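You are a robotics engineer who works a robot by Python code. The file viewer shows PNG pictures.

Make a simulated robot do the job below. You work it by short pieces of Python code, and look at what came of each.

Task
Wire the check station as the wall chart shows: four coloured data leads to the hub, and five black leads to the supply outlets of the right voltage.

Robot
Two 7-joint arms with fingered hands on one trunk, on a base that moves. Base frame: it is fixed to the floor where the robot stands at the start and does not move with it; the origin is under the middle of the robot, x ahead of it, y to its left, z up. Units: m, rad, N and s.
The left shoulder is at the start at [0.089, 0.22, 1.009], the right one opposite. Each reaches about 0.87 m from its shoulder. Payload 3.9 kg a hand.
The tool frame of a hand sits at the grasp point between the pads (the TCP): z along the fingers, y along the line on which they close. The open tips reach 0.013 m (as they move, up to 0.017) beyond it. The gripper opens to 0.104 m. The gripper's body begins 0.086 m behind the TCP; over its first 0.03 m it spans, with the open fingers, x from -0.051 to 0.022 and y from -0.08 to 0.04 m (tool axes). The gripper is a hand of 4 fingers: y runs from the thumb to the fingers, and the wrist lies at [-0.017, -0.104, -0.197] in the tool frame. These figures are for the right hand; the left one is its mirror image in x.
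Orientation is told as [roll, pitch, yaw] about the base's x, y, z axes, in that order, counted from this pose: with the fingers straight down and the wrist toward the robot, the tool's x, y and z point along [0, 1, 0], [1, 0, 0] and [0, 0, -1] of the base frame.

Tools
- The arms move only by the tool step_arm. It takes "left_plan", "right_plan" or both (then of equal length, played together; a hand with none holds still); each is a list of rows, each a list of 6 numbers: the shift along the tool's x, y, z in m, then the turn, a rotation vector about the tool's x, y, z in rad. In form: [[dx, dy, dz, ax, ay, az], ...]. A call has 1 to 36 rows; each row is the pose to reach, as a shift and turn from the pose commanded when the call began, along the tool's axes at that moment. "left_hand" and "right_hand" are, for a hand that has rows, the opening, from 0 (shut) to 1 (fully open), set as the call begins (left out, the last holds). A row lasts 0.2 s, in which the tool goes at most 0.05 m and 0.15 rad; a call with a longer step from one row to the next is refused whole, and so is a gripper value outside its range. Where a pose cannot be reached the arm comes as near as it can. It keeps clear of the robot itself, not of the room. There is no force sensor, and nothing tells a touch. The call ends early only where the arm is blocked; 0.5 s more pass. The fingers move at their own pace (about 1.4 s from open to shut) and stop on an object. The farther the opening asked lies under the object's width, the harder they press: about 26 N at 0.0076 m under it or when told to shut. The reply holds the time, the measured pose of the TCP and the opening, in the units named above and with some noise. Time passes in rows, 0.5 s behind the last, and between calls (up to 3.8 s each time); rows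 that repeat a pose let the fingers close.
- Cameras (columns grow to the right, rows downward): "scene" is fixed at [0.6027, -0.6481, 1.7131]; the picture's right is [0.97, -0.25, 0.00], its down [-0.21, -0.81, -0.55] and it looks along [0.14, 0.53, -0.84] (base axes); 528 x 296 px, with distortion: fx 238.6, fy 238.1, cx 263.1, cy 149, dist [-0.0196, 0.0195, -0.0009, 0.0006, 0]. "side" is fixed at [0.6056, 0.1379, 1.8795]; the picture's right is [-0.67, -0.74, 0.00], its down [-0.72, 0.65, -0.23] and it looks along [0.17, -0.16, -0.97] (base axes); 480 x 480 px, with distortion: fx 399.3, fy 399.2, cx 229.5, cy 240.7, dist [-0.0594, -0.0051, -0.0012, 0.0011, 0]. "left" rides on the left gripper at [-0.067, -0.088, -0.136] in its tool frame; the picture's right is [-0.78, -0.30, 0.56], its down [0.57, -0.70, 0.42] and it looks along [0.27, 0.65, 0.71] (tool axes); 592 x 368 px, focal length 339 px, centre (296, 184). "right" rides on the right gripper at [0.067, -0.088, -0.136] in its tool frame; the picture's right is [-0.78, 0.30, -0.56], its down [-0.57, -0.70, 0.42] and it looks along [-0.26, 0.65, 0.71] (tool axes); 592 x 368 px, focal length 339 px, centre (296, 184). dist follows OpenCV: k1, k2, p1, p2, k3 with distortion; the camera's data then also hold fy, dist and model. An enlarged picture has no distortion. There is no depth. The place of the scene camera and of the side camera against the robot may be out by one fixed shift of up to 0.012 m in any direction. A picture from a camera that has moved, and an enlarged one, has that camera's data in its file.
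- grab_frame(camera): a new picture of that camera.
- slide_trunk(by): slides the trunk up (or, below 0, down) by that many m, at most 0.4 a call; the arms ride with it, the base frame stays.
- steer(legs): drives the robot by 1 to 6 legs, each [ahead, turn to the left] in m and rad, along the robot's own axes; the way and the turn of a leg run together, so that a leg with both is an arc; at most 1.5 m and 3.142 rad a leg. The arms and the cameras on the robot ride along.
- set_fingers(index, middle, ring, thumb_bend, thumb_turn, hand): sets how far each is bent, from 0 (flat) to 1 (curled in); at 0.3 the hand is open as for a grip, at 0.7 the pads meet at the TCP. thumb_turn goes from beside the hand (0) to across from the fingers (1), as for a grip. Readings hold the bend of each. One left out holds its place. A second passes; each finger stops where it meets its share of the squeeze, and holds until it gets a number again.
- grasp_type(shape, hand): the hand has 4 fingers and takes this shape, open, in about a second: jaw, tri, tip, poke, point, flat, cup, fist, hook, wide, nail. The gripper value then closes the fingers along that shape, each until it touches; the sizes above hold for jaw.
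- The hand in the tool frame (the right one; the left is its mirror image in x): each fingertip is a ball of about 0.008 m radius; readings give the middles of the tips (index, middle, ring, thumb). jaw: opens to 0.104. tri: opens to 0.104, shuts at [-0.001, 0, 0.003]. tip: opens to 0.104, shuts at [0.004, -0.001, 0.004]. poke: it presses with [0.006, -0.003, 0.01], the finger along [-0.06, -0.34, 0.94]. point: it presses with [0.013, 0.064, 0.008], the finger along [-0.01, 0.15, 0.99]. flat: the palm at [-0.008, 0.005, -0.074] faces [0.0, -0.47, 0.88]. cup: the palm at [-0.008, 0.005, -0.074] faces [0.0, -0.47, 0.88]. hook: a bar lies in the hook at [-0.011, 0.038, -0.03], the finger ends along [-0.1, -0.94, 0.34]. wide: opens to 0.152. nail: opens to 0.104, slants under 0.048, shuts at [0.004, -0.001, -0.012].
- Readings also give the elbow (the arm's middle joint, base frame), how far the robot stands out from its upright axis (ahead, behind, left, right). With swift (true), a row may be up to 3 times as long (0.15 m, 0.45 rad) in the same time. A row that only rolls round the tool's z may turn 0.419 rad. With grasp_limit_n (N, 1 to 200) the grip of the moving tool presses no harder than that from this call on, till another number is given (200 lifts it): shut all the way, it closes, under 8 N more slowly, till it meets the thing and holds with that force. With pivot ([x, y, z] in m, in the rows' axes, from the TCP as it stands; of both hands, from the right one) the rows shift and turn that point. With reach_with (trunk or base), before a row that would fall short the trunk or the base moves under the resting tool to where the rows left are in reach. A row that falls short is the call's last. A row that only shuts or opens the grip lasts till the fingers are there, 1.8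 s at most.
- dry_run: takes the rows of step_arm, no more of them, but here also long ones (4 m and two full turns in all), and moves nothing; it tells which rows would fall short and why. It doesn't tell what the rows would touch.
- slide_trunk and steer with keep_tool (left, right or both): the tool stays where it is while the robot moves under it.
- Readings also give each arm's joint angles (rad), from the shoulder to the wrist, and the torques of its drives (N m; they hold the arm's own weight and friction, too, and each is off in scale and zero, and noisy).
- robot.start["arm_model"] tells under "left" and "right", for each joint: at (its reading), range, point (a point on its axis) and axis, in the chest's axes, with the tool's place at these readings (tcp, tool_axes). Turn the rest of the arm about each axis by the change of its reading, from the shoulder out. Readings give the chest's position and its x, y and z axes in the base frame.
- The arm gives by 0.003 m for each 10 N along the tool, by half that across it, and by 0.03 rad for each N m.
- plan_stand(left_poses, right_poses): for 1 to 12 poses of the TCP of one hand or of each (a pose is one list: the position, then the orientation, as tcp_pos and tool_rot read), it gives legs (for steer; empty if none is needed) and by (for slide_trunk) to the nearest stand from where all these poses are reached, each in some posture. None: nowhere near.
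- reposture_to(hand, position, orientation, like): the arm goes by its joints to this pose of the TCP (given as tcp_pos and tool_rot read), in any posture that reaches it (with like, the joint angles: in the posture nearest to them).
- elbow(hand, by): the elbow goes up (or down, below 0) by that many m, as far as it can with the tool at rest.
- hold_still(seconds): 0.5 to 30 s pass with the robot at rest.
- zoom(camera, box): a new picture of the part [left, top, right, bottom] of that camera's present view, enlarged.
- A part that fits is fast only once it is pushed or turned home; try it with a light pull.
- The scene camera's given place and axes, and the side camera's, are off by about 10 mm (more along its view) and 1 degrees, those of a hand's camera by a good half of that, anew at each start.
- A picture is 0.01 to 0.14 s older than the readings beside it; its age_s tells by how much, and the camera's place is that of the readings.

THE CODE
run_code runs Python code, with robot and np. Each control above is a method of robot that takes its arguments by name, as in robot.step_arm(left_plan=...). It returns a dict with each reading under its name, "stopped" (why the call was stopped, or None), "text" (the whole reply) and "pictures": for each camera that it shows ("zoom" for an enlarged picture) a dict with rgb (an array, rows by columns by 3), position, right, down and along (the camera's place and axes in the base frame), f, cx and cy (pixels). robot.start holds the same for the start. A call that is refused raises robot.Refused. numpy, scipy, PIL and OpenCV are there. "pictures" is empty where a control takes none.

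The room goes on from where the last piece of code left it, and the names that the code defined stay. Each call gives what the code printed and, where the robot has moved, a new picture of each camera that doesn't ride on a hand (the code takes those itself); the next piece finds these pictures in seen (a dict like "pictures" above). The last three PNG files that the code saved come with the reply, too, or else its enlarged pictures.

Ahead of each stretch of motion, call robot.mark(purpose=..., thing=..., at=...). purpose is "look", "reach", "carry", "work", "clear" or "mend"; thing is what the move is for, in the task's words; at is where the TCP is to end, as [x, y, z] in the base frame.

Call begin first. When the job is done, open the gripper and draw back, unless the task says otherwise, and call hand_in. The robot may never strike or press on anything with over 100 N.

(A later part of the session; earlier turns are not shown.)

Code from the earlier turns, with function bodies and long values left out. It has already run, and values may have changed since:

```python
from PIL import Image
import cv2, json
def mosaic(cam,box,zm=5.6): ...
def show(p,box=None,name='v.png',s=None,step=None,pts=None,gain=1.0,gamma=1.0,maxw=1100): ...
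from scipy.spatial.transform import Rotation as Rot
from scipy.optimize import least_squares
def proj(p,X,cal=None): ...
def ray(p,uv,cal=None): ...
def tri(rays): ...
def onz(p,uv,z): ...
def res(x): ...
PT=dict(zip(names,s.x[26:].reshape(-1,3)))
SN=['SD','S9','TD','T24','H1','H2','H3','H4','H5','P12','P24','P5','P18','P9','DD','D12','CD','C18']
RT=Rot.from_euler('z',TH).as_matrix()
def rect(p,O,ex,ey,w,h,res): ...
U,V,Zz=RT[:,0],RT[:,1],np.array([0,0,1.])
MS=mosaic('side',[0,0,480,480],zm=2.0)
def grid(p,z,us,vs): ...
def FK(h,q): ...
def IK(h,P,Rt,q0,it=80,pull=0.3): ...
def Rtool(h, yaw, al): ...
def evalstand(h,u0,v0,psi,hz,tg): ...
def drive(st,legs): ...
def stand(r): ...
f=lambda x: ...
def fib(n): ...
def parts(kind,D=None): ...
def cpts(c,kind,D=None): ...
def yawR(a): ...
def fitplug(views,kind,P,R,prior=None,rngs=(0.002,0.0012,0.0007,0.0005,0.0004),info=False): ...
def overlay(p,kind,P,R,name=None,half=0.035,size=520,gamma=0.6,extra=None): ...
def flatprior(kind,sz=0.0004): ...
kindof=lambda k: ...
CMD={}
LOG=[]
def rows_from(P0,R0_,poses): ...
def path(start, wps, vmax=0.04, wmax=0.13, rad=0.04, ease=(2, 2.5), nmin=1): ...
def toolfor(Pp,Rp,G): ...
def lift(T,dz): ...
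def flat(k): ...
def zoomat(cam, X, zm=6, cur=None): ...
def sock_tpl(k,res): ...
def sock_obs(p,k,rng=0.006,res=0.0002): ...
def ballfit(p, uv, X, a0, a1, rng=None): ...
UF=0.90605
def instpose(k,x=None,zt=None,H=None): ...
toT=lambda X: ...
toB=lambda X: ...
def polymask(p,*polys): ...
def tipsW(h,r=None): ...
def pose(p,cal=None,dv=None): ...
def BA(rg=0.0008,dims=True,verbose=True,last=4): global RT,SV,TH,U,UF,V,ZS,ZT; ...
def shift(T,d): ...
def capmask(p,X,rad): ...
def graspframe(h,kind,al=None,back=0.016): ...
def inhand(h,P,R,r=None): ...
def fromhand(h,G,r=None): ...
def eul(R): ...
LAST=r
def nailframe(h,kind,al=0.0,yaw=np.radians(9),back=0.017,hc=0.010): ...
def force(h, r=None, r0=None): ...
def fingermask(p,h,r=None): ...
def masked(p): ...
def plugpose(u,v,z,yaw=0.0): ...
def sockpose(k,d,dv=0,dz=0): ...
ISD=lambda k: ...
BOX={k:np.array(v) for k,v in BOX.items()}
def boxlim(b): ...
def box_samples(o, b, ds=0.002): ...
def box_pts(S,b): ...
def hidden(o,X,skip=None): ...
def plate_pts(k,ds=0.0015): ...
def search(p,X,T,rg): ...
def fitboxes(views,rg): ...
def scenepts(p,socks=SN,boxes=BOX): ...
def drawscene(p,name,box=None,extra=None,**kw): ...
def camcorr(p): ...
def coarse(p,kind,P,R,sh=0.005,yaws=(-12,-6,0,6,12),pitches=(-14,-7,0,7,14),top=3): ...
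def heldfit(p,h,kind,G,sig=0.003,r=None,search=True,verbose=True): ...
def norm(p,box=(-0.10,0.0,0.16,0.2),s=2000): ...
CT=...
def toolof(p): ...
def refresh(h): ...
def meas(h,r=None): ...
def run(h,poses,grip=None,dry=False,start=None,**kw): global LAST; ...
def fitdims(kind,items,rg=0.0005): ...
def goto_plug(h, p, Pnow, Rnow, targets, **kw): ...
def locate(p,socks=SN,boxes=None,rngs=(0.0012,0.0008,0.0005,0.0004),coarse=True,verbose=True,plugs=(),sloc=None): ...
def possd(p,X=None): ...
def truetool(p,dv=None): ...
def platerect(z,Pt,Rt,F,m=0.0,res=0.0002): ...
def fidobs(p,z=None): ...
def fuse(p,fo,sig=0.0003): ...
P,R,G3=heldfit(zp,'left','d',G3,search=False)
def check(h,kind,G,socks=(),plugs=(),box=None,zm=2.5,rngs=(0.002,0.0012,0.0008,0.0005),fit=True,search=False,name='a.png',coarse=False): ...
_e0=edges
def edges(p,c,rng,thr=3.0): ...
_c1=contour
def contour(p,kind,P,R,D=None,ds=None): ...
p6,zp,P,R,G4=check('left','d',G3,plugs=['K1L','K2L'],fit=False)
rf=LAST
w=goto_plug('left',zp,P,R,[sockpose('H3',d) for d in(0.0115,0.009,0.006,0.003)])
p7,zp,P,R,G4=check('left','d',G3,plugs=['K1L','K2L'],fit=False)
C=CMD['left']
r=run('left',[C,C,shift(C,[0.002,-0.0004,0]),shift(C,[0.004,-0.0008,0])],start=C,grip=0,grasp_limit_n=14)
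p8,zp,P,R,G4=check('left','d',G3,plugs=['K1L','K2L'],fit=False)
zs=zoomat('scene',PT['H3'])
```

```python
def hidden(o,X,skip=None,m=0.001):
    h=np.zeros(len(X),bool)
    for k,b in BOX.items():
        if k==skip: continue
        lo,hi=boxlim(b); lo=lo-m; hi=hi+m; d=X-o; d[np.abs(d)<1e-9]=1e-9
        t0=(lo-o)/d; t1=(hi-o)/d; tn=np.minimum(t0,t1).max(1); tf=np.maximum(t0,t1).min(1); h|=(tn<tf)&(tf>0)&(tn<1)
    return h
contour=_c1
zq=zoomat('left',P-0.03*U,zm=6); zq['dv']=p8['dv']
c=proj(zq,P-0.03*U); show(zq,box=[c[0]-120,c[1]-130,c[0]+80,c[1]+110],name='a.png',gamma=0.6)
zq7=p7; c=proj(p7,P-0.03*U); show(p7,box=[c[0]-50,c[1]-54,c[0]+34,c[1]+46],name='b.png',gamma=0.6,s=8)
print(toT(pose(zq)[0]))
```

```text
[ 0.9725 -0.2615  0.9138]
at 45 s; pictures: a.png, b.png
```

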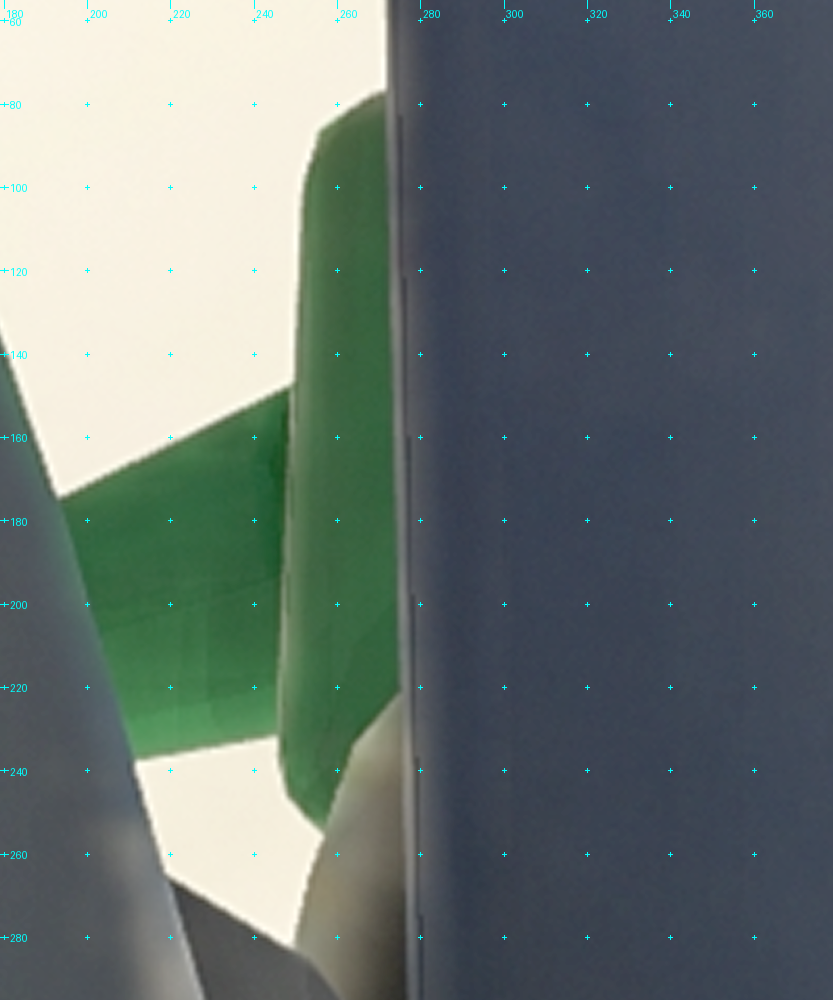

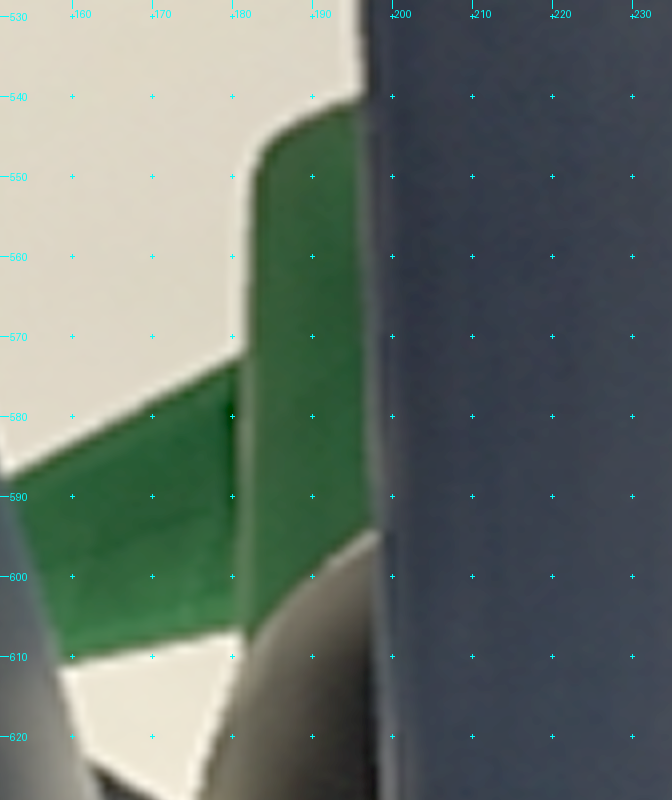

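```python
def rearfit(p,kind,k,P,R,sig=0.0007):
    best=None
    for du in(0,-0.002,-0.004):
      for pit in(-6,0,6):
        Ri=RT@Rot.from_euler('y',pit,degrees=True).as_matrix(); tip=np.array(PT[k])+U*(toT(P)[0]-UF+0.009+du); Pi=tip-0.009*Ri[:,0]
        pr=lambda P,R:np.r_[toT(P+0.008*R[:,0]-PT[k])[1:]/sig,Rot.from_matrix(RT.T@R).as_rotvec()/[0.04,0.15,0.15]]
        Pn,Rn,inf=fitplug([p],kind,Pi,Ri,prior=pr,rngs=(0.0015,0.001,0.0006,0.0004),info=True)
        if best is None or inf['n']*inf['inl']>best[2]['n']*best[2]['inl']: best=(Pn,Rn,inf)
    Pn,Rn,inf=best; print(' rear fit: shoulder',np.round(toT(Pn-PT[k])*1e3,1),'tip',np.round(toT(Pn+0.009*Rn[:,0]-PT[k])*1e3,1),eul(Rn),inf['n'],round(inf['inl'],2),np.round(inf['sd']*1e3,1)); return Pn,Rn
polymask(zq,[(268,0),(592,0),(592,368),(200,368),(252,262),(262,232),(272,218)],[(0,0),(160,60),(198,175),(216,240),(230,368),(0,368)])
Pq,Rq=rearfit(zq,'d','H3',P,R); a=overlay(masked(zq),'d',Pq,Rq,half=0.03,size=540)
polymask(p7,[(193,0),(900,0),(900,900),(170,900),(178,610),(194,590)],[(0,400),(140,540),(155,588),(162,615),(160,900),(0,900)])
Pq,Rq=rearfit(p7,'d','H3',P,R); b=overlay(masked(p7),'d',Pq,Rq,half=0.03,size=540)
Image.fromarray(np.hstack([a,b])).save('a.png')
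```

```text
numpy/_core/fromnumeric.py:3860: RuntimeWarning: Mean of empty slice.
  return _methods._mean(a, axis=axis, dtype=dtype,
numpy/_core/_methods.py:144: RuntimeWarning: invalid value encountered in scalar divide
  ret = ret.dtype.type(ret / rcount)
 rear fit: shoulder [-7.1  0.5  0.2] tip [ 1.9 -0.  -0.1] [-0.3  1.7 -3.6] 27 1.0 [ 0.9  0.4  0.6 30.6 32.7 19.6]
 rear fit: shoulder [2.9 0.  0. ] tip [11.9 -0.  -0. ] [-0.  0. -0.] 0 nan [963832.9 266455.3      1.4     40.     150.     150. ]
at 45 s; pictures: a.png
```

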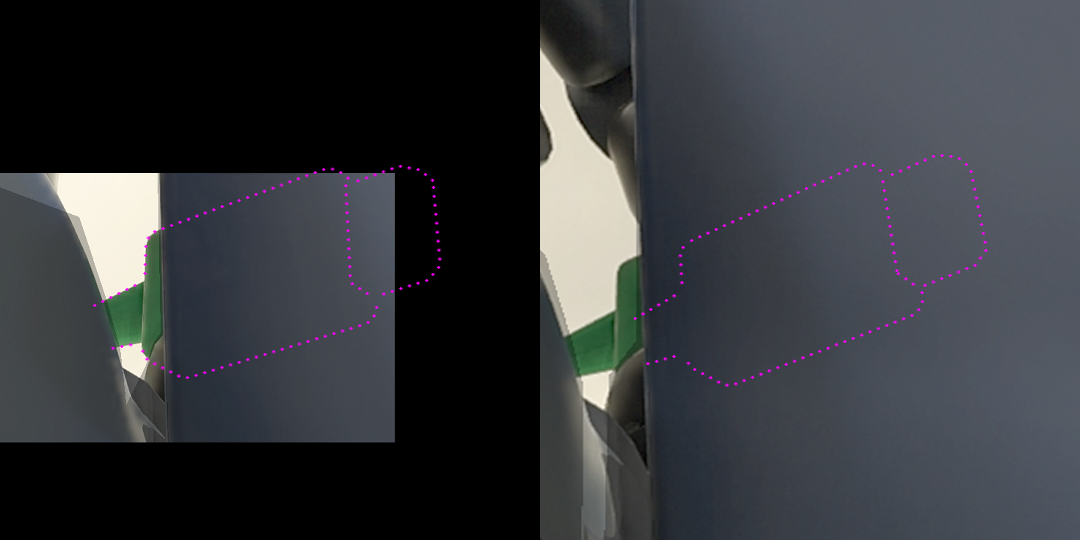

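```python
pr=refresh('right'); show(pr,name='a.png',gamma=0.55,s=1.8)
# chair back: lower corners in the side view, and in the right view
Rb=np.array(LAST['chest axes']).T; ob=np.array(LAST['chest position'])
def obspose(h,Cc,tgt,px,roll):
    d=toB(tgt)-toB(Cc); d/=np.linalg.norm(d); a=np.array([(px[0]-296)/339.4,(px[1]-184)/339.4,1]); a/=np.linalg.norm(a)
    def fr(z,up): x=np.cross(-up,z); x/=np.linalg.norm(x); return np.array([x,np.cross(z,x),z]).T
    Rc=fr(d,Zz)@Rot.from_euler('z',roll,degrees=True).as_matrix()@fr(a,np.array([0,-1.,0])).T
    R=Rc@CT[h][1].T; return toB(Cc)-R@CT[h][0],R
for Cc in([0.66,-1.0,0.90],[0.62,-0.98,0.90]):
  for roll in(-120,-90,-60,-30,0,30,60):
    T=obspose('right',Cc,[0.88,-0.48,0.79],(150,170),roll); q,e,m,pt=IK('right',Rb.T@(T[0]-ob),Rb.T@T[1],LAST['right_joint angles'],it=60)
    print(Cc,roll,'tcp',toT(T[0]),'e %.3f m %.2f'%(e,m.min()),np.round(q,2),'elbow',np.round(toT(Rb@pt[3]+ob),2),'wrist',np.round(toT(Rb@pt[5]+ob),2),'turn %.2f'%Rot.from_matrix(T[1]@meas('right')[1].T).magnitude())
print(toT(meas('right')[0]))
```

```text
[0.66, -1.0, 0.9] -120 tcp [ 0.7249 -0.8433  0.9501] e 0.000 m 0.85 [ 0.91  0.73 -1.31  1.1  -0.16  1.16 -0.38] elbow [ 0.3  -1.05  1.1 ] wrist [ 0.63 -1.04  0.99] turn 2.76
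[0.66, -1.0, 0.9] -90 tcp [ 0.7618 -0.8611  0.94  ] e 0.000 m 0.56 [ 0.74  0.29 -0.21  1.02  1.94 -1.45 -2.41] elbow [ 0.33 -0.96  1.04] wrist [ 0.67 -1.06  0.99] turn 2.37
[0.66, -1.0, 0.9] -60 tcp [ 0.7876 -0.8781  0.9112] e 0.003 m 0.28 [ 1.09  0.15  0.2   0.32  1.58 -1.56 -2.21] elbow [ 0.4  -0.94  1.1 ] wrist [ 0.69 -1.07  0.96] turn 2.00
[0.66, -1.0, 0.9] -30 tcp [ 0.7953 -0.8898  0.8713] e 0.030 m 0.06 [ 1.17  0.17  0.2   0.09  1.58 -1.45 -1.84] elbow [ 0.4  -0.94  1.09] wrist [ 0.68 -1.07  0.94] turn 1.68
[0.66, -1.0, 0.9] 0 tcp [ 0.7827 -0.893   0.8311] e 0.048 m 0.23 [ 1.02  0.15  0.14  0.26  1.58 -1.4  -1.29] elbow [ 0.37 -0.93  1.06] wrist [ 0.66 -1.07  0.91] turn 1.44
[0.66, -1.0, 0.9] 30 tcp [ 0.7534 -0.8869  0.8013] e 0.043 m 0.50 [ 0.81  0.14  0.03  0.54  1.56 -1.36 -0.68] elbow [ 0.39 -0.94  1.08] wrist [ 0.64 -1.07  0.87] turn 1.35
[0.66, -1.0, 0.9] 60 tcp [ 0.7151 -0.8731  0.7899] e 0.024 m 0.39 [ 0.82  0.15 -0.03  0.43  1.56 -1.36 -0.25] elbow [ 0.39 -0.93  1.09] wrist [ 0.62 -1.06  0.85] turn 1.42
[0.62, -0.98, 0.9] -120 tcp [ 0.6971 -0.8289  0.9501] e 0.000 m 1.05 [ 0.81  0.85 -1.28  1.38 -0.16  0.96 -0.4 ] elbow [ 0.26 -1.07  1.1 ] wrist [ 0.59 -1.02  0.99] turn 2.70
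[0.62, -0.98, 0.9] -90 tcp [ 0.7325 -0.8496  0.94  ] e 0.000 m 0.70 [ 0.54  0.35 -0.25  1.35  1.93 -1.3  -2.3 ] elbow [ 0.28 -0.97  1.  ] wrist [ 0.62 -1.04  0.99] turn 2.30
[0.62, -0.98, 0.9] -60 tcp [ 0.7569 -0.8686  0.9111] e 0.000 m 0.70 [ 0.67  0.29 -0.21  1.05  1.92 -1.3  -1.92] elbow [ 0.32 -0.96  1.02] wrist [ 0.65 -1.06  0.96] turn 1.93
[0.62, -0.98, 0.9] -30 tcp [ 0.7636 -0.8808  0.8712] e 0.000 m 0.61 [ 0.81  0.21 -0.1   0.69  1.82 -1.34 -1.59] elbow [ 0.36 -0.95  1.05] wrist [ 0.66 -1.07  0.92] turn 1.61
[0.62, -0.98, 0.9] 0 tcp [ 0.7508 -0.8831  0.831 ] e 0.007 m 0.44 [ 0.87  0.13  0.14  0.48  1.56 -1.36 -1.21] elbow [ 0.39 -0.94  1.09] wrist [ 0.65 -1.07  0.89] turn 1.39
[0.62, -0.98, 0.9] 30 tcp [ 0.7221 -0.8747  0.8012] e 0.003 m 0.27 [ 0.89  0.15  0.09  0.31  1.57 -1.32 -0.82] elbow [ 0.37 -0.93  1.05] wrist [ 0.63 -1.07  0.85] turn 1.31
[0.62, -0.98, 0.9] 60 tcp [ 0.685  -0.8579  0.7898] e 0.000 m 0.66 [ 0.58  0.26 -0.29  0.82  1.78 -1.21 -0.1 ] elbow [ 0.3  -0.95  1.  ] wrist [ 0.59 -1.06  0.83] turn 1.41
[ 0.5066 -1.0237  1.2505]
at 45 s; pictures: a.png
```

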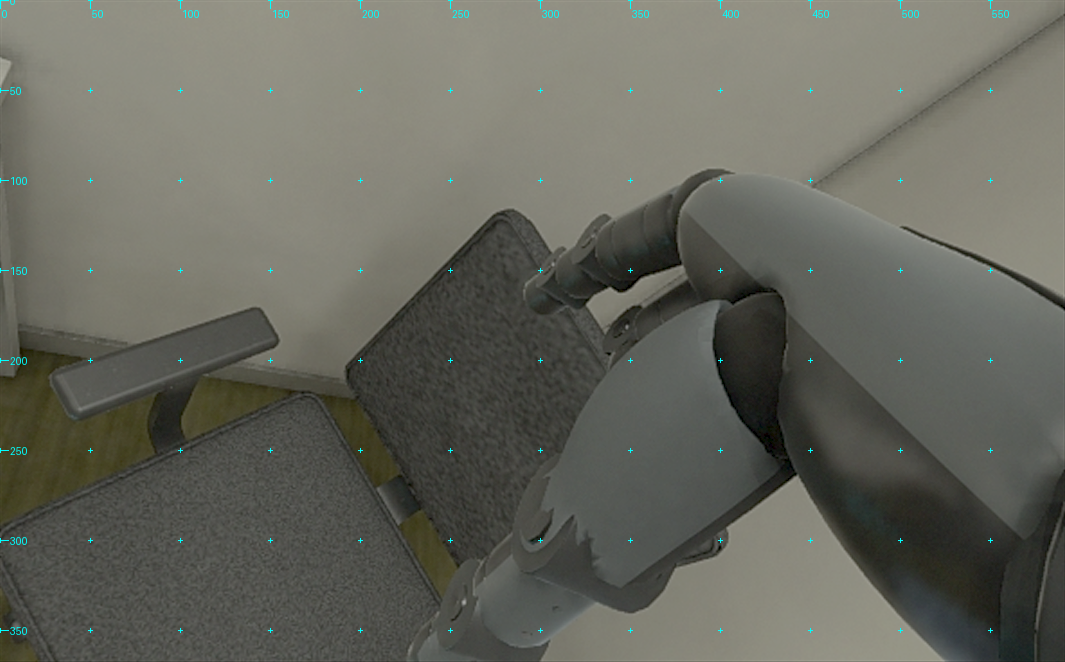

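```python
a=tri([ray(pr,(193,208)),ray(MS,(690,108))]); print('back low corner',toT(a),proj(pr,a),proj(MS,a))
o,d=ray(pr,(282,118))
for z in(0.9,0.95,1.0,1.05): X=o+d*(z-o[2])/d[2]; print(z,toT(X),proj(MS,X))
for u_,v_ in(((35,220),(680,235)),((150,180),(668,125))):
    a=tri([ray(pr,u_),ray(MS,v_)]); print('armrest',toT(a),proj(pr,a))
print('back other low corner',toT(onz(MS,(900,100),0.6)),'other armrest',toT(onz(MS,(990,215),0.68)),toT(onz(MS,(975,115),0.68)))
```

```text
back low corner [ 0.8606 -1.1938  0.5469] [193.8931 206.8119] [690.7348 110.0448]
0.9 [ 0.9447 -1.265   0.9   ] [ 723.2024 -111.7227]
0.95 [ 0.8946 -1.2303  0.95  ] [ 752.2323 -115.1512]
1.0 [ 0.8446 -1.1955  1.    ] [ 784.4797 -118.9598]
1.05 [ 0.7945 -1.1608  1.05  ] [ 820.511  -123.2152]
armrest [ 0.732  -0.8687  0.651 ] [ 36.7926 217.563 ]
armrest [ 0.8603 -1.0546  0.6487] [150.2844 179.6502]
back other low corner [ 0.5283 -1.3766  0.6   ] other armrest [ 0.307  -1.1649  0.68  ] [ 0.4091 -1.3343  0.68  ]
at 45 s; pictures: none, as the robot has not moved
```

```python
def run2(pl,pr_,sl=None,sr=None,gl=None,gr=None,dry=False,**kw):
    global LAST
    n=max(len(pl),len(pr_)); pl=pl+[pl[-1]]*(n-len(pl)); pr_=pr_+[pr_[-1]]*(n-len(pr_))
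    a=dict(left_plan=rows_from(*(sl or meas('left')),pl),right_plan=rows_from(*(sr or meas('right')),pr_))
    if dry: return robot.dry_run(**a)
    if gl is not None: a['left_hand']=gl
    if gr is not None: a['right_hand']=gr
    r=robot.step_arm(**a,**kw); LAST=r; LOG.append(r); CMD['left'],CMD['right']=pl[-1],pr_[-1]
    for h in('left','right'):
        refresh(h); P,R=meas(h); print('[%s] stopped %s t %.1f err'%(h,r['stopped'],r['clock']),np.round(toT(P-CMD[h][0])*1e3,1),np.round(r[h+'_joint angles'],2),r[h+'_width'])
    return r
TO=obspose('right',[0.60,-1.0,0.895],[0.86,-0.48,0.79],(150,150),-20); print(toT(TO[0]))
pr_=path(meas('right'),[TO],vmax=0.04,wmax=0.12)
C=CMD['left']; pl=path(C,[shift(C,[-0.030,0.001,0])],vmax=0.008,ease=(1,1))
print(run2(pl,pr_,sl=C,dry=True)['text'][:200])
robot.mark(purpose='look',thing='green data lead at hub socket 3',at=[float(v) for v in TO[0]])
r=run2(pl,pr_,sl=C,gr=0.26); print(r['left_fingertips'],toT(r['right_elbow']))
pr=refresh('right'); show(pr,name='a.png',gamma=0.6,s=1.8,pts={k:proj(pr,PT[k]) for k in SN})
P,R=fromhand('left',G3); zo=zoomat('right',P); show(zo,name='b.png',gamma=0.6,s=1.8,pts={k:proj(zo,PT[k]) for k in SN})
```

```text
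[ 0.741  -0.9046  0.8471]
every row is in reach
left fingertips at the last pose, as now bent (base frame): [[0.874, 0.066, 0.794], [0.866, 0.045, 0.84], [0.851, 0.032, 0.848], [0.879, 0.038, 0.795]]
right fingertips at the la
[left] stopped None t 48.8 err [0.9 1.2 0.8] [ 0.31  1.04 -0.52  1.1   0.66 -1.66  2.26] 0.01
[right] stopped None t 48.8 err [0.6 1.8 3.1] [ 0.77  0.28 -0.18  0.7   1.88 -1.32 -1.45] 0.0253
[[-0.0074, 0.0115, -0.0111], [0.0104, -0.0022, -0.0566], [0.0303, -0.0051, -0.0646], [-0.0006, -0.0164, -0.0131]] [ 0.3429 -0.9605  1.0427]
at 49 s; pictures: scene, side, a.png, b.png
```

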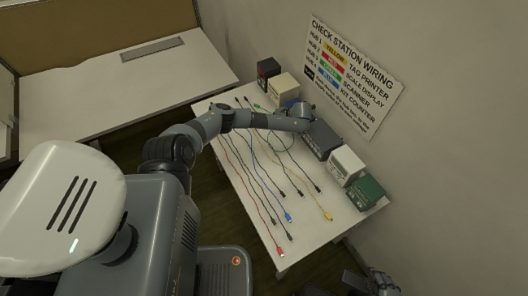

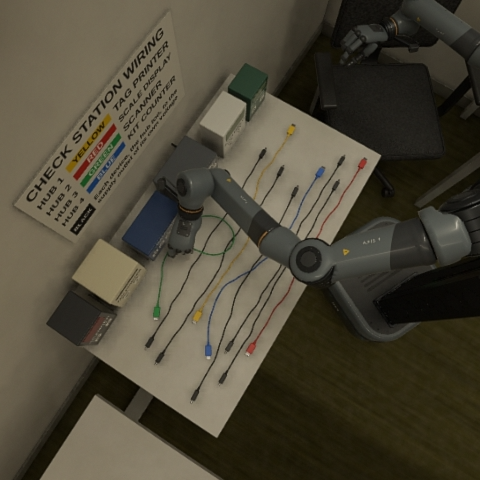

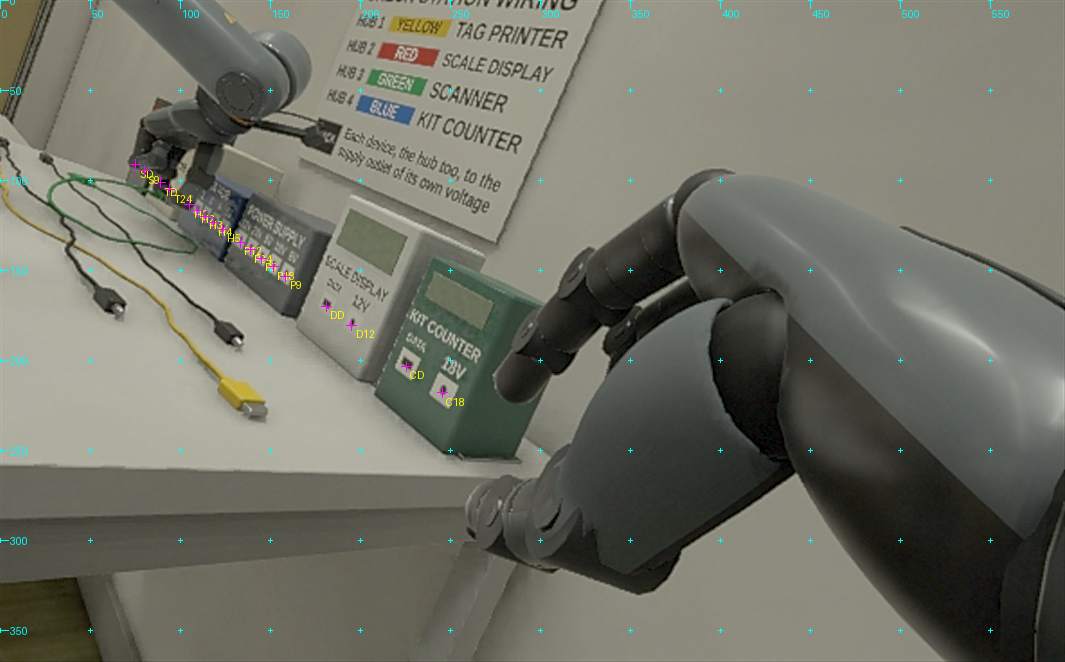

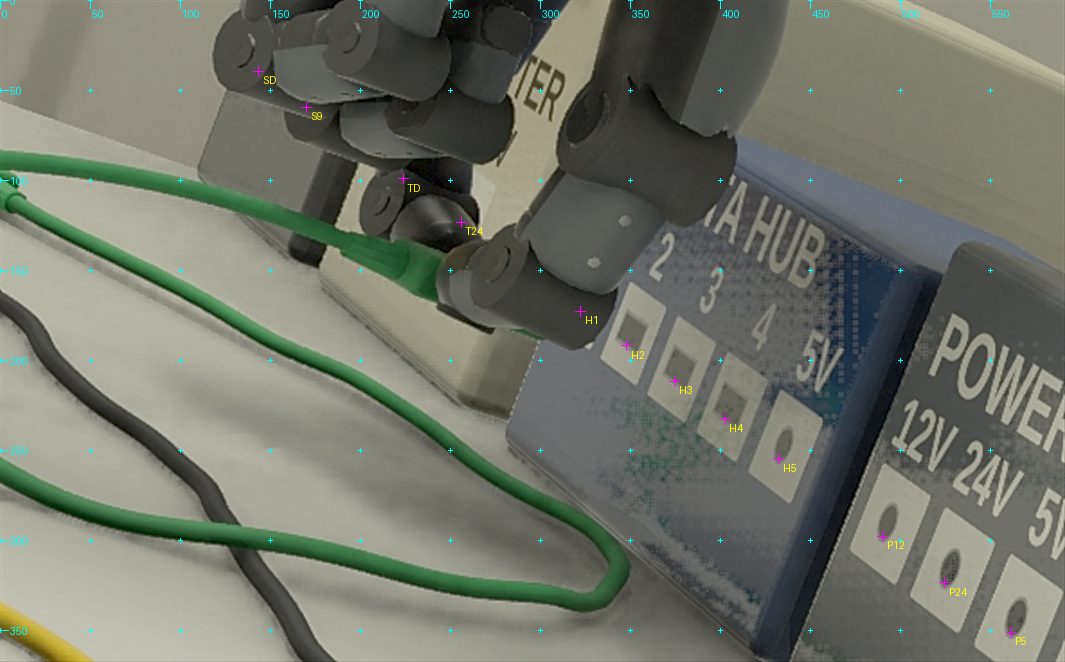

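```python
MO=mosaic('right',[75,75,275,262],zm=5.8)
P,R=fromhand('left',G3)
c=proj(MO,P); polymask(MO,[(0,0),(c[0]+130,0),(c[0]+130,c[1]-20),(c[0]+55,c[1]+50),(0,c[1]+50)],[(1140,560),(1000,760),(1140,900)])
locate(MO,socks=SN[5:],boxes={'H':0,'P':0,'D':0,'C':0},sloc=np.array([0.003]*3+[0.005]*3))
drawscene(MO,'a.png')
p9,zp,P,R,G4=check('left','d',G3,plugs=['K1L','K2L'],search=True,name='b.png')
zo['dv']=MO['dv']; overlay(zo,'d',P,R,half=0.04,size=1000,name='c.png');
```

```text
coarse [('DD', 0.99), ('D12', 0.99), ('CD', 0.98), ('C18', 0.98)] [-0.8  1.   0.5 -2.2 -0.3 -0.7]
 locate n 1013 med 0.21 dv [-0.3  1.2  2.5 -1.8 -2.6  0.7] sd [0.2 0.3 0.4 0.8 0.3 0.6] | at plug (uvz) [0.3  0.23 0.25]
 locate n 197 med 0.12 dv [ 0.9 -0.7 -0.3 -0.5  2.  -1.1] sd [0.2 0.6 0.9 1.4 1.3 2. ] | at plug (uvz) [0.3  0.91 0.5 ]
 marker q 0.97 says uv shift [0.03 0.62]
 fused dv [ 1.  -1.1  0.1 -1.   1.5 -0.6] at plug sd [0.17 0.28 0.26]
 plug true [ 0.8769 -0.1787  0.7899] [-1.7  2.5  5.3] n 108 / 223 inl 0.94 sd [ 0.5  0.3  0.7 21.1  6.5  5.1] | shift in hand [-1.2  1.4 -0.2] [-1.8  2.3  5.3] | read->true [ 1.3  0.7 -0.4]
at 49 s; pictures: a.png, b.png, c.png
```

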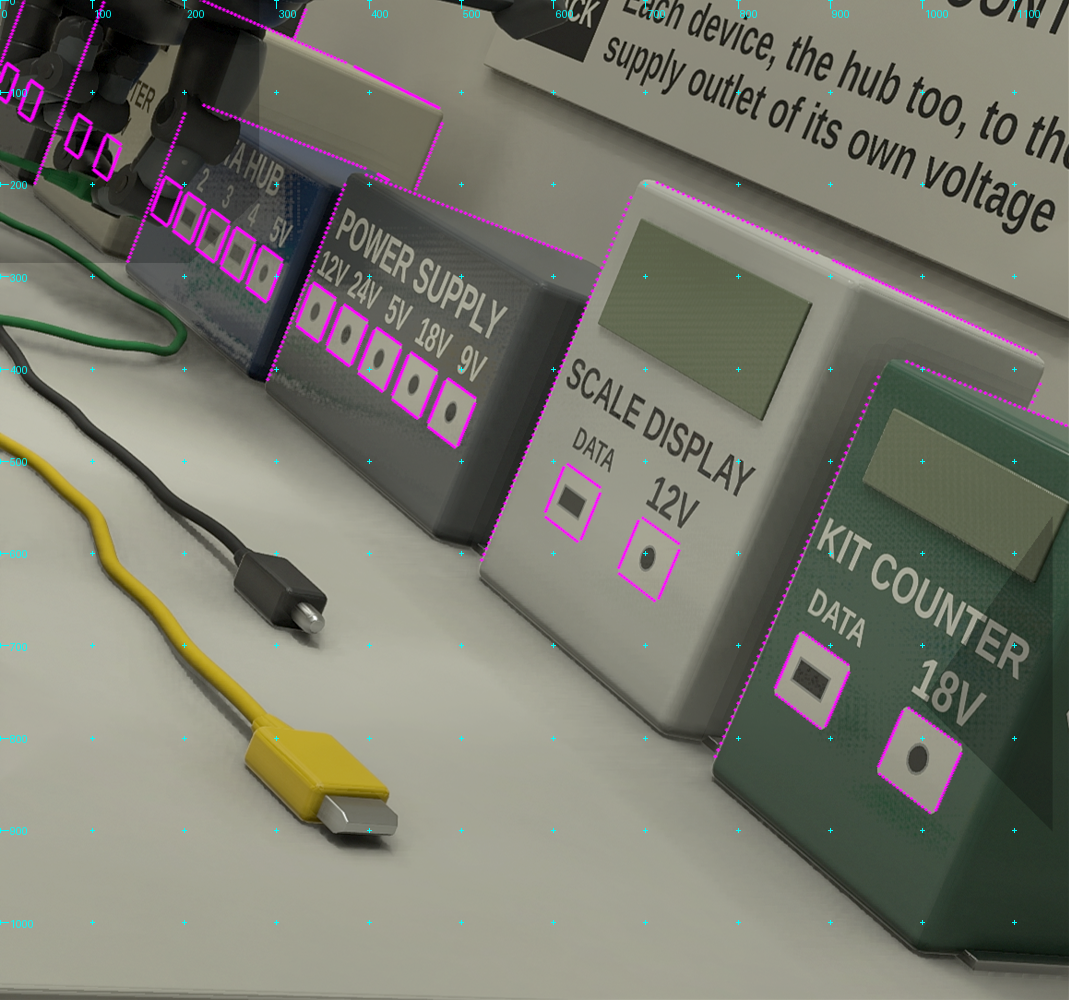

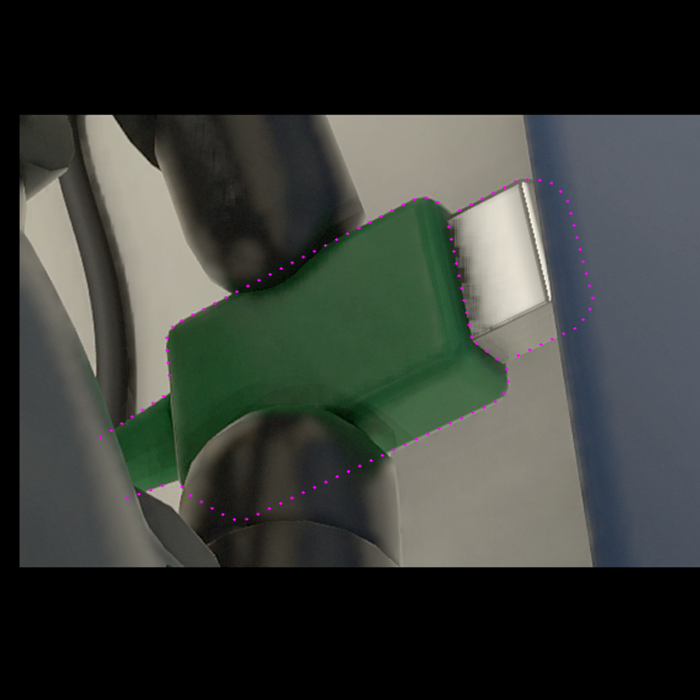

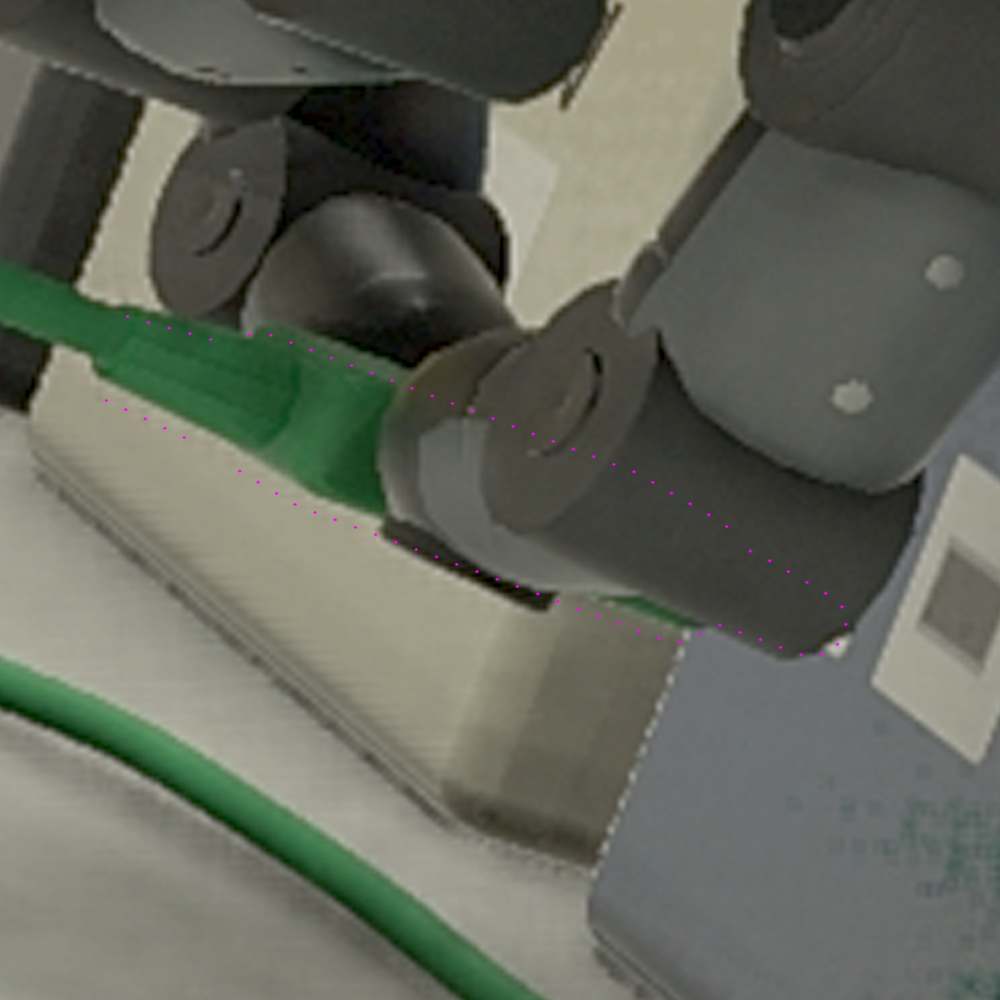

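```python
def ov2px(p,P,R,half,size,pts):
    sc=p['f']/np.linalg.norm(P-pose(p)[0]); m=proj(p,P-0.012*R[:,0]); h=half*sc; return np.array(pts,float)*(2*h)/size+m-h
polymask(zo,ov2px(zo,P,R,0.04,1000,[(370,525),(372,420),(420,350),(600,270),(1000,270),(1000,620),(850,625),(790,675),(700,635),(690,615),(615,590),(555,625)]))
def stereofit(views,kind,P,R,sig=0.003,srot=0.15,rngs=(0.0025,0.0015,0.001,0.0007,0.0005),verbose=True):
    P0=P-0.016*R[:,0]; Ra=R.copy()
    P,R,inf=fitplug(views,kind,P,R,prior=lambda P,R:np.r_[(P-0.016*R[:,0]-P0)/sig,Rot.from_matrix(Ra.T@R).as_rotvec()/srot],rngs=rngs,info=True)
    if verbose: print(' stereo',toT(P),eul(R),'tip',toT(P+0.009*R[:,0]),'n',inf['n'],'inl %.2f'%inf['inl'],'sd',np.round(inf['sd']*1e3,1))
    return P,R
def boxmask(p):
    H,W=p['rgb'].shape[:2]; o,Rc=pose(p); yy,xx=np.mgrid[0:H:2,0:W:2]; d=np.stack([(xx-p['cx'])/p['f'],(yy-p['cy'])/p['f'],np.ones(xx.shape)],-1).reshape(-1,3)@Rc.T
    X=toT(o)+toT(d)*((0.80-o[2])/np.minimum(d[:,2],-1e-3))[:,None]; m=hidden(toT(o),X,m=0.0004).reshape(xx.shape)
    p['mask']=p.get('mask',False)|(cv2.resize(m.astype(np.uint8),(W,H),interpolation=cv2.INTER_NEAREST)>0)
boxmask(zp)
ray_=(pose(zp)[0]-P)/np.linalg.norm(pose(zp)[0]-P)
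Ps,Rs=stereofit([zp,zo],'d',P+0.0015*ray_,R,rngs=(0.0012,0.001,0.0007,0.0005))
print(np.round(toT(Ps-P)*1e3,2))
Image.fromarray(np.hstack([overlay(masked(zp),'d',Ps,Rs,half=0.028,size=550),overlay(zo,'d',Ps,Rs,half=0.032,size=550)])).save('a.png')
```

```text
stereo [ 0.8777 -0.1796  0.7912] [-3.1  2.1  5.2] tip [ 0.8866 -0.1788  0.7908] n 154 inl 0.93 sd [ 0.1  0.1  0.1 10.3  4.9  4.9]
[ 0.78 -0.83  1.28]
at 49 s; pictures: a.png
```

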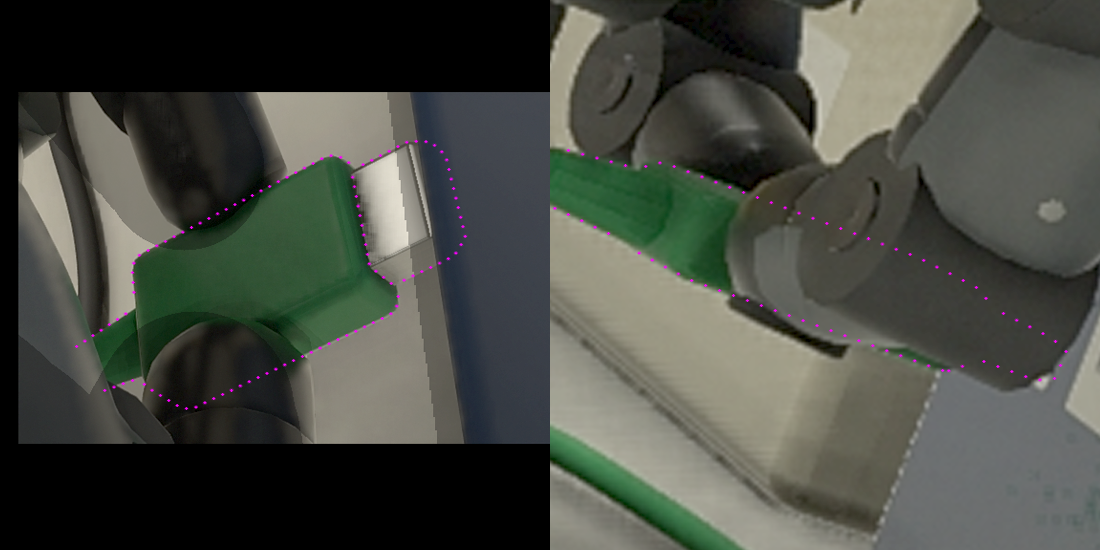

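```python
def onv(p,uv,v):
    o,d=ray(p,uv); return toT(o+d*(v-o@V)/(d@V))
Pp=toT(Ps)
for nm,uv,dv in(('thumb IP cap',(570,400),-0.037),('thumb IP bottom',(540,535),-0.037),('thumb IP front bottom',(790,655),-0.036),('thumb IP front top',(920,485),-0.036),('thumb nail rear',(385,528),-0.014),('thumb nail front',(548,603),-0.014),('index DIP cap',(215,215),0.031),('index DIP bottom',(185,315),0.031),('thumb ball rear',(378,450),-0.016),('index ball rear',(243,320),0.014)):
    print(nm,np.round((onv(zo,ov2px(zo,P,R,0.04,1000,[uv])[0],Pp[1]+dv)-Pp)*1e3,1))
t,Rc=camcorr(zp); G5=inhand('left',Rc.T@(Ps-t),Rc.T@Rs); print(G5)
print((np.array(LAST['left_fingertips'])[[0,3]]-G5[0])@G5[1]*1e3)
```

```text
thumb IP cap [-22.9 -37.   11.6]
thumb IP bottom [-21.7 -37.    2.6]
thumb IP front bottom [ -5.1 -36.    0.2]
thumb IP front top [ -1.5 -36.   13.7]
thumb nail rear [-22.9 -14.   -3.2]
thumb nail front [-12.3 -14.   -4.5]
index DIP cap [-25.   31.    7.5]
index DIP bottom [-24.6  31.    0.3]
thumb ball rear [-25.5 -16.    1.8]
index ball rear [-26.3  14.    3.4]
(array([-0.0195, -0.0061, -0.0079]), array([[-0.9868, -0.1605, -0.0207],
       [-0.1617,  0.983 ,  0.0865],
       [ 0.0065,  0.0888, -0.996 ]]))
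[[-14.8336  15.0405   4.4219]
 [-17.0456 -13.6551   3.8586]]
at 49 s; pictures: none, as the robot has not moved
```

```python
robot.mark(purpose='carry',thing='green data lead',at=[float(v) for v in toolfor(PT['H3'],RT,G5)[0]])
w=goto_plug('left',zp,Ps,Rs,[sockpose('H3',0.019),sockpose('H3',0.0125)])
r=run('left',path(meas('left'),w,vmax=0.006,ease=(1,1.5)))
p10,zp,P,R,_=check('left','d',G5,plugs=['K1L','K2L'],fit=False)
def obsview(h,X,ref):
    z=zoomat(h,X); z['position']=ref['position']; z['Rn']=ref['Rn']; z['dv']=ref['dv'].copy(); return z
zo=obsview('right',P,MO); drawscene(zo,'c.png',s=1.8)
overlay(zo,'d',P,R,half=0.032,size=1000,name='b.png');
```

```text
[left] rows 4 stopped None t 50.0 err(uvz) mm [-1.1 -2.4 -1.5] rot mrad [0. 5. 0.] w 0.0101 q [ 0.33  1.03 -0.57  1.09  0.58 -1.59  2.24]
 locate n 148 med 0.22 dv [ 1.3 -1.1 -0.7  1.   1.  -1.3] sd [0.2 0.5 0.5 1.5 1.  2. ] | at plug (uvz) [0.12 0.55 0.2 ]
 marker q 0.98 says uv shift [-0.08  1.23]
 fused dv [ 1.3 -1.9  0.  -0.4  0.7 -1.2] at plug sd [0.11 0.26 0.16]
 plug (held as before) [ 0.8924 -0.1828  0.7888] [0.1 0.3 0. ]
at 50 s; pictures: scene, side, a.png, c.png, b.png
```

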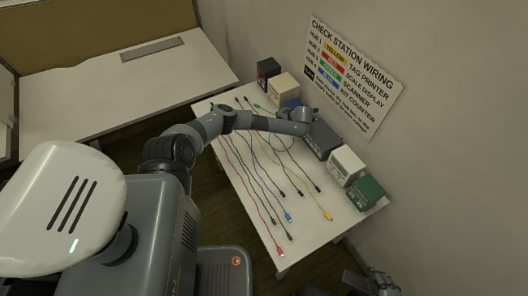

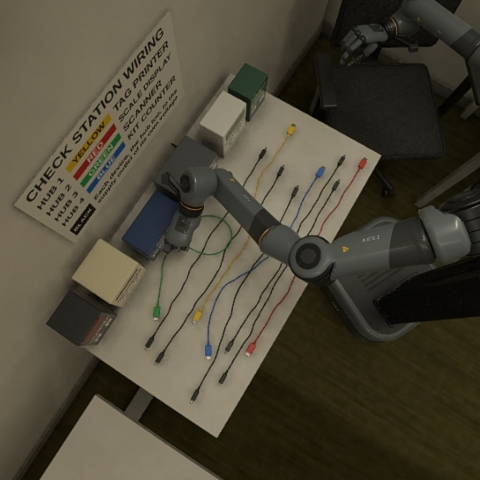

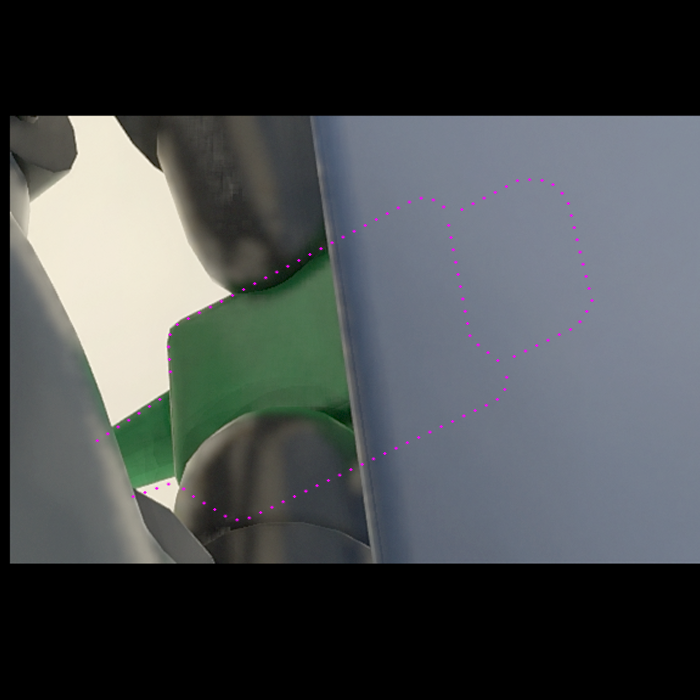

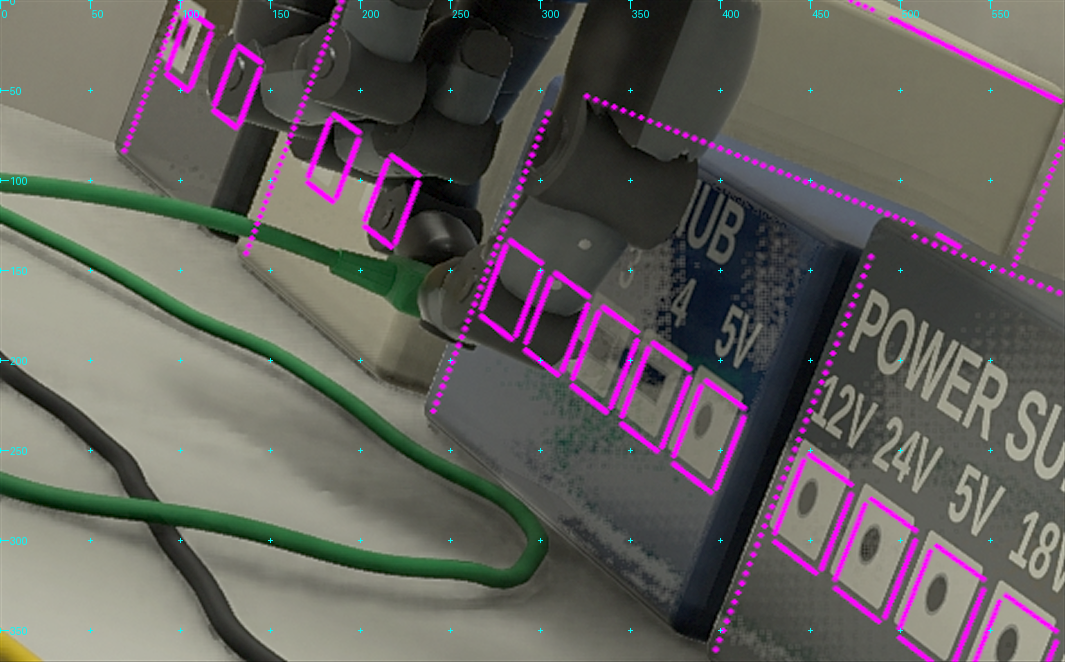

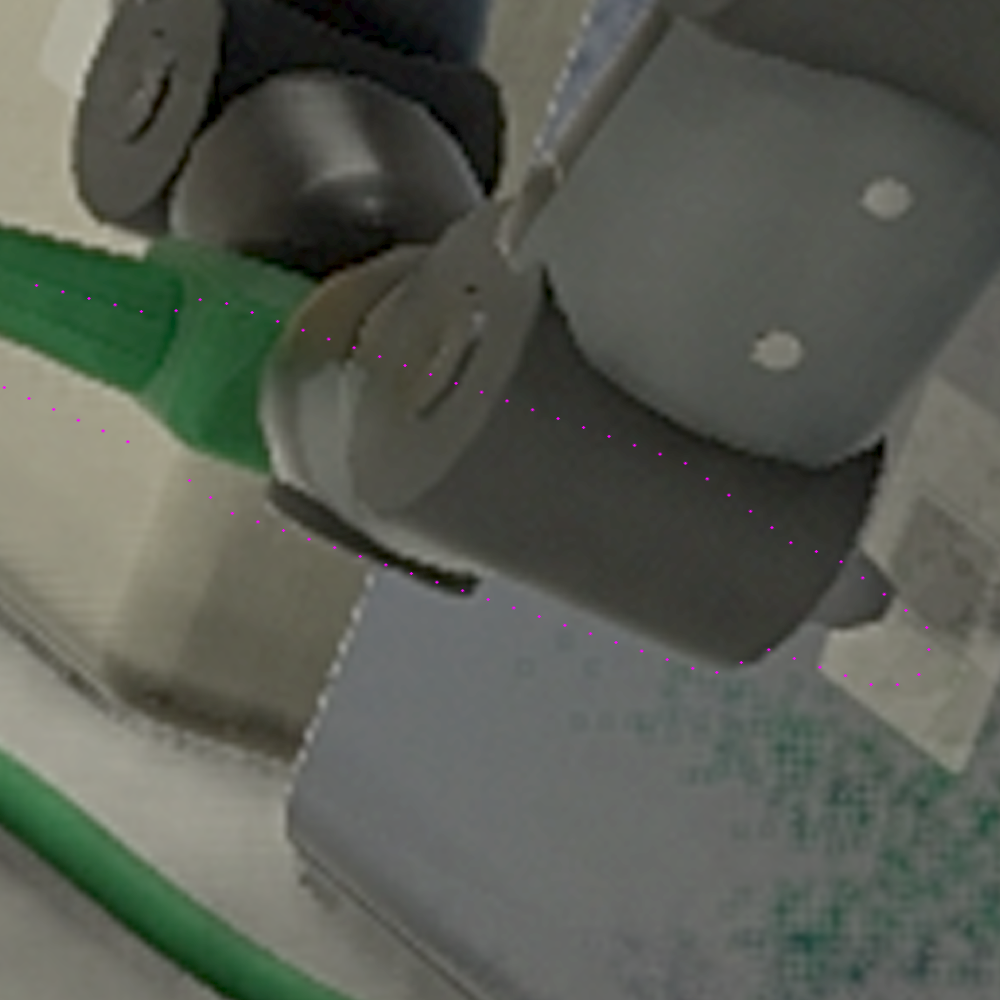

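```python
def imgshift(p,X,T,n=16):
    im=np.sqrt(cv2.GaussianBlur(p['rgb'].astype(np.float32).mean(2),(0,0),1.0)); gx=cv2.Sobel(im,cv2.CV_32F,1,0); gy=cv2.Sobel(im,cv2.CV_32F,0,1)
    if 'mask' in p: gx[p['mask']]=0; gy[p['mask']]=0
    Xb=toB(X); o,Rc=pose(p); f=(Xb-o)@Rc[:,2]>0.03; Xb=Xb[f]; uv=proj(p,Xb); tg=proj(p,Xb+1e-4*toB(T[f]))-uv; tg/=np.linalg.norm(tg,axis=1)[:,None]; H,W=im.shape
    k=(uv[:,0]>n)&(uv[:,0]<W-n-1)&(uv[:,1]>n)&(uv[:,1]<H-n-1); uv=np.round(uv[k]).astype(int); tg=tg[k]; d=np.arange(-n,n+1)
    x=uv[:,0,None,None]+d[None,None,:]; y=uv[:,1,None,None]+d[None,:,None]
    a=np.abs(gx[y,x]*tg[:,1,None,None]-gy[y,x]*tg[:,0,None,None]); b=np.abs(gx[y,x]*tg[:,0,None,None]+gy[y,x]*tg[:,1,None,None])
    s=np.clip(a-1.5*b,0,4).mean(0); j,i=np.unravel_index(s.argmax(),s.shape); return np.array([d[i],d[j]]),s.max(),np.median(s)
def obslocate(z,ref,socks,verbose=True):
    z['dv']=ref['dv'].copy(); X,T=[np.vstack(a) for a in zip(*[plate_pts(k) for k in socks])]
    sh,q,q0=imgshift(z,X,T); z['dv'][3]+=sh[1]/z['f']; z['dv'][4]-=sh[0]/z['f']; d0=z['dv'].copy()
    SL=np.array([0.0005]*3+[0.004,0.004,0.0015])
    for rg in(0.001,0.0007,0.0006):
        e,n,ok,sc=search(z,X,T,rg); Xb=toB(X[ok]); e,n=e[ok],n[ok]
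        def f(x):
            o,Rc=pose(z,dv=x); q_=(Xb-o)@Rc; r=((np.array([z['cx'],z['cy']])+z['f']*q_[:,:2]/q_[:,2:3]-e)*n).sum(1)/0.5
            return np.r_[0.4*np.sign(r)*1.5*np.sqrt(np.log1p((r/1.5)**2)),(x-d0)/SL]
        s=least_squares(f,z['dv'],x_scale=1e-3,max_nfev=20); z['dv']=s.x
    if verbose: print(' observer shift px',sh,'q %.2f/%.2f'%(q,q0),'n',ok.sum(),'med %.2f'%(np.median(np.abs(s.fun[:-6]))/0.4))
    return z
zo=zoomat('right',P+0.015*U-0.01*Zz); obslocate(zo,MO,['H4','H5','P12','P24','P5']); drawscene(zo,'c.png',s=1.8)
overlay(zo,'d',P,R,half=0.032,size=1000,name='b.png',extra=PT['H3']+np.array([V*a*0.00665+Zz*b*0.0028 for a in(-1,0,1) for b in(-1,0,1)]));
```

```text
observer shift px [-1  7] q 3.82/0.57 n 360 med 0.23
at 50 s; pictures: c.png, b.png
```

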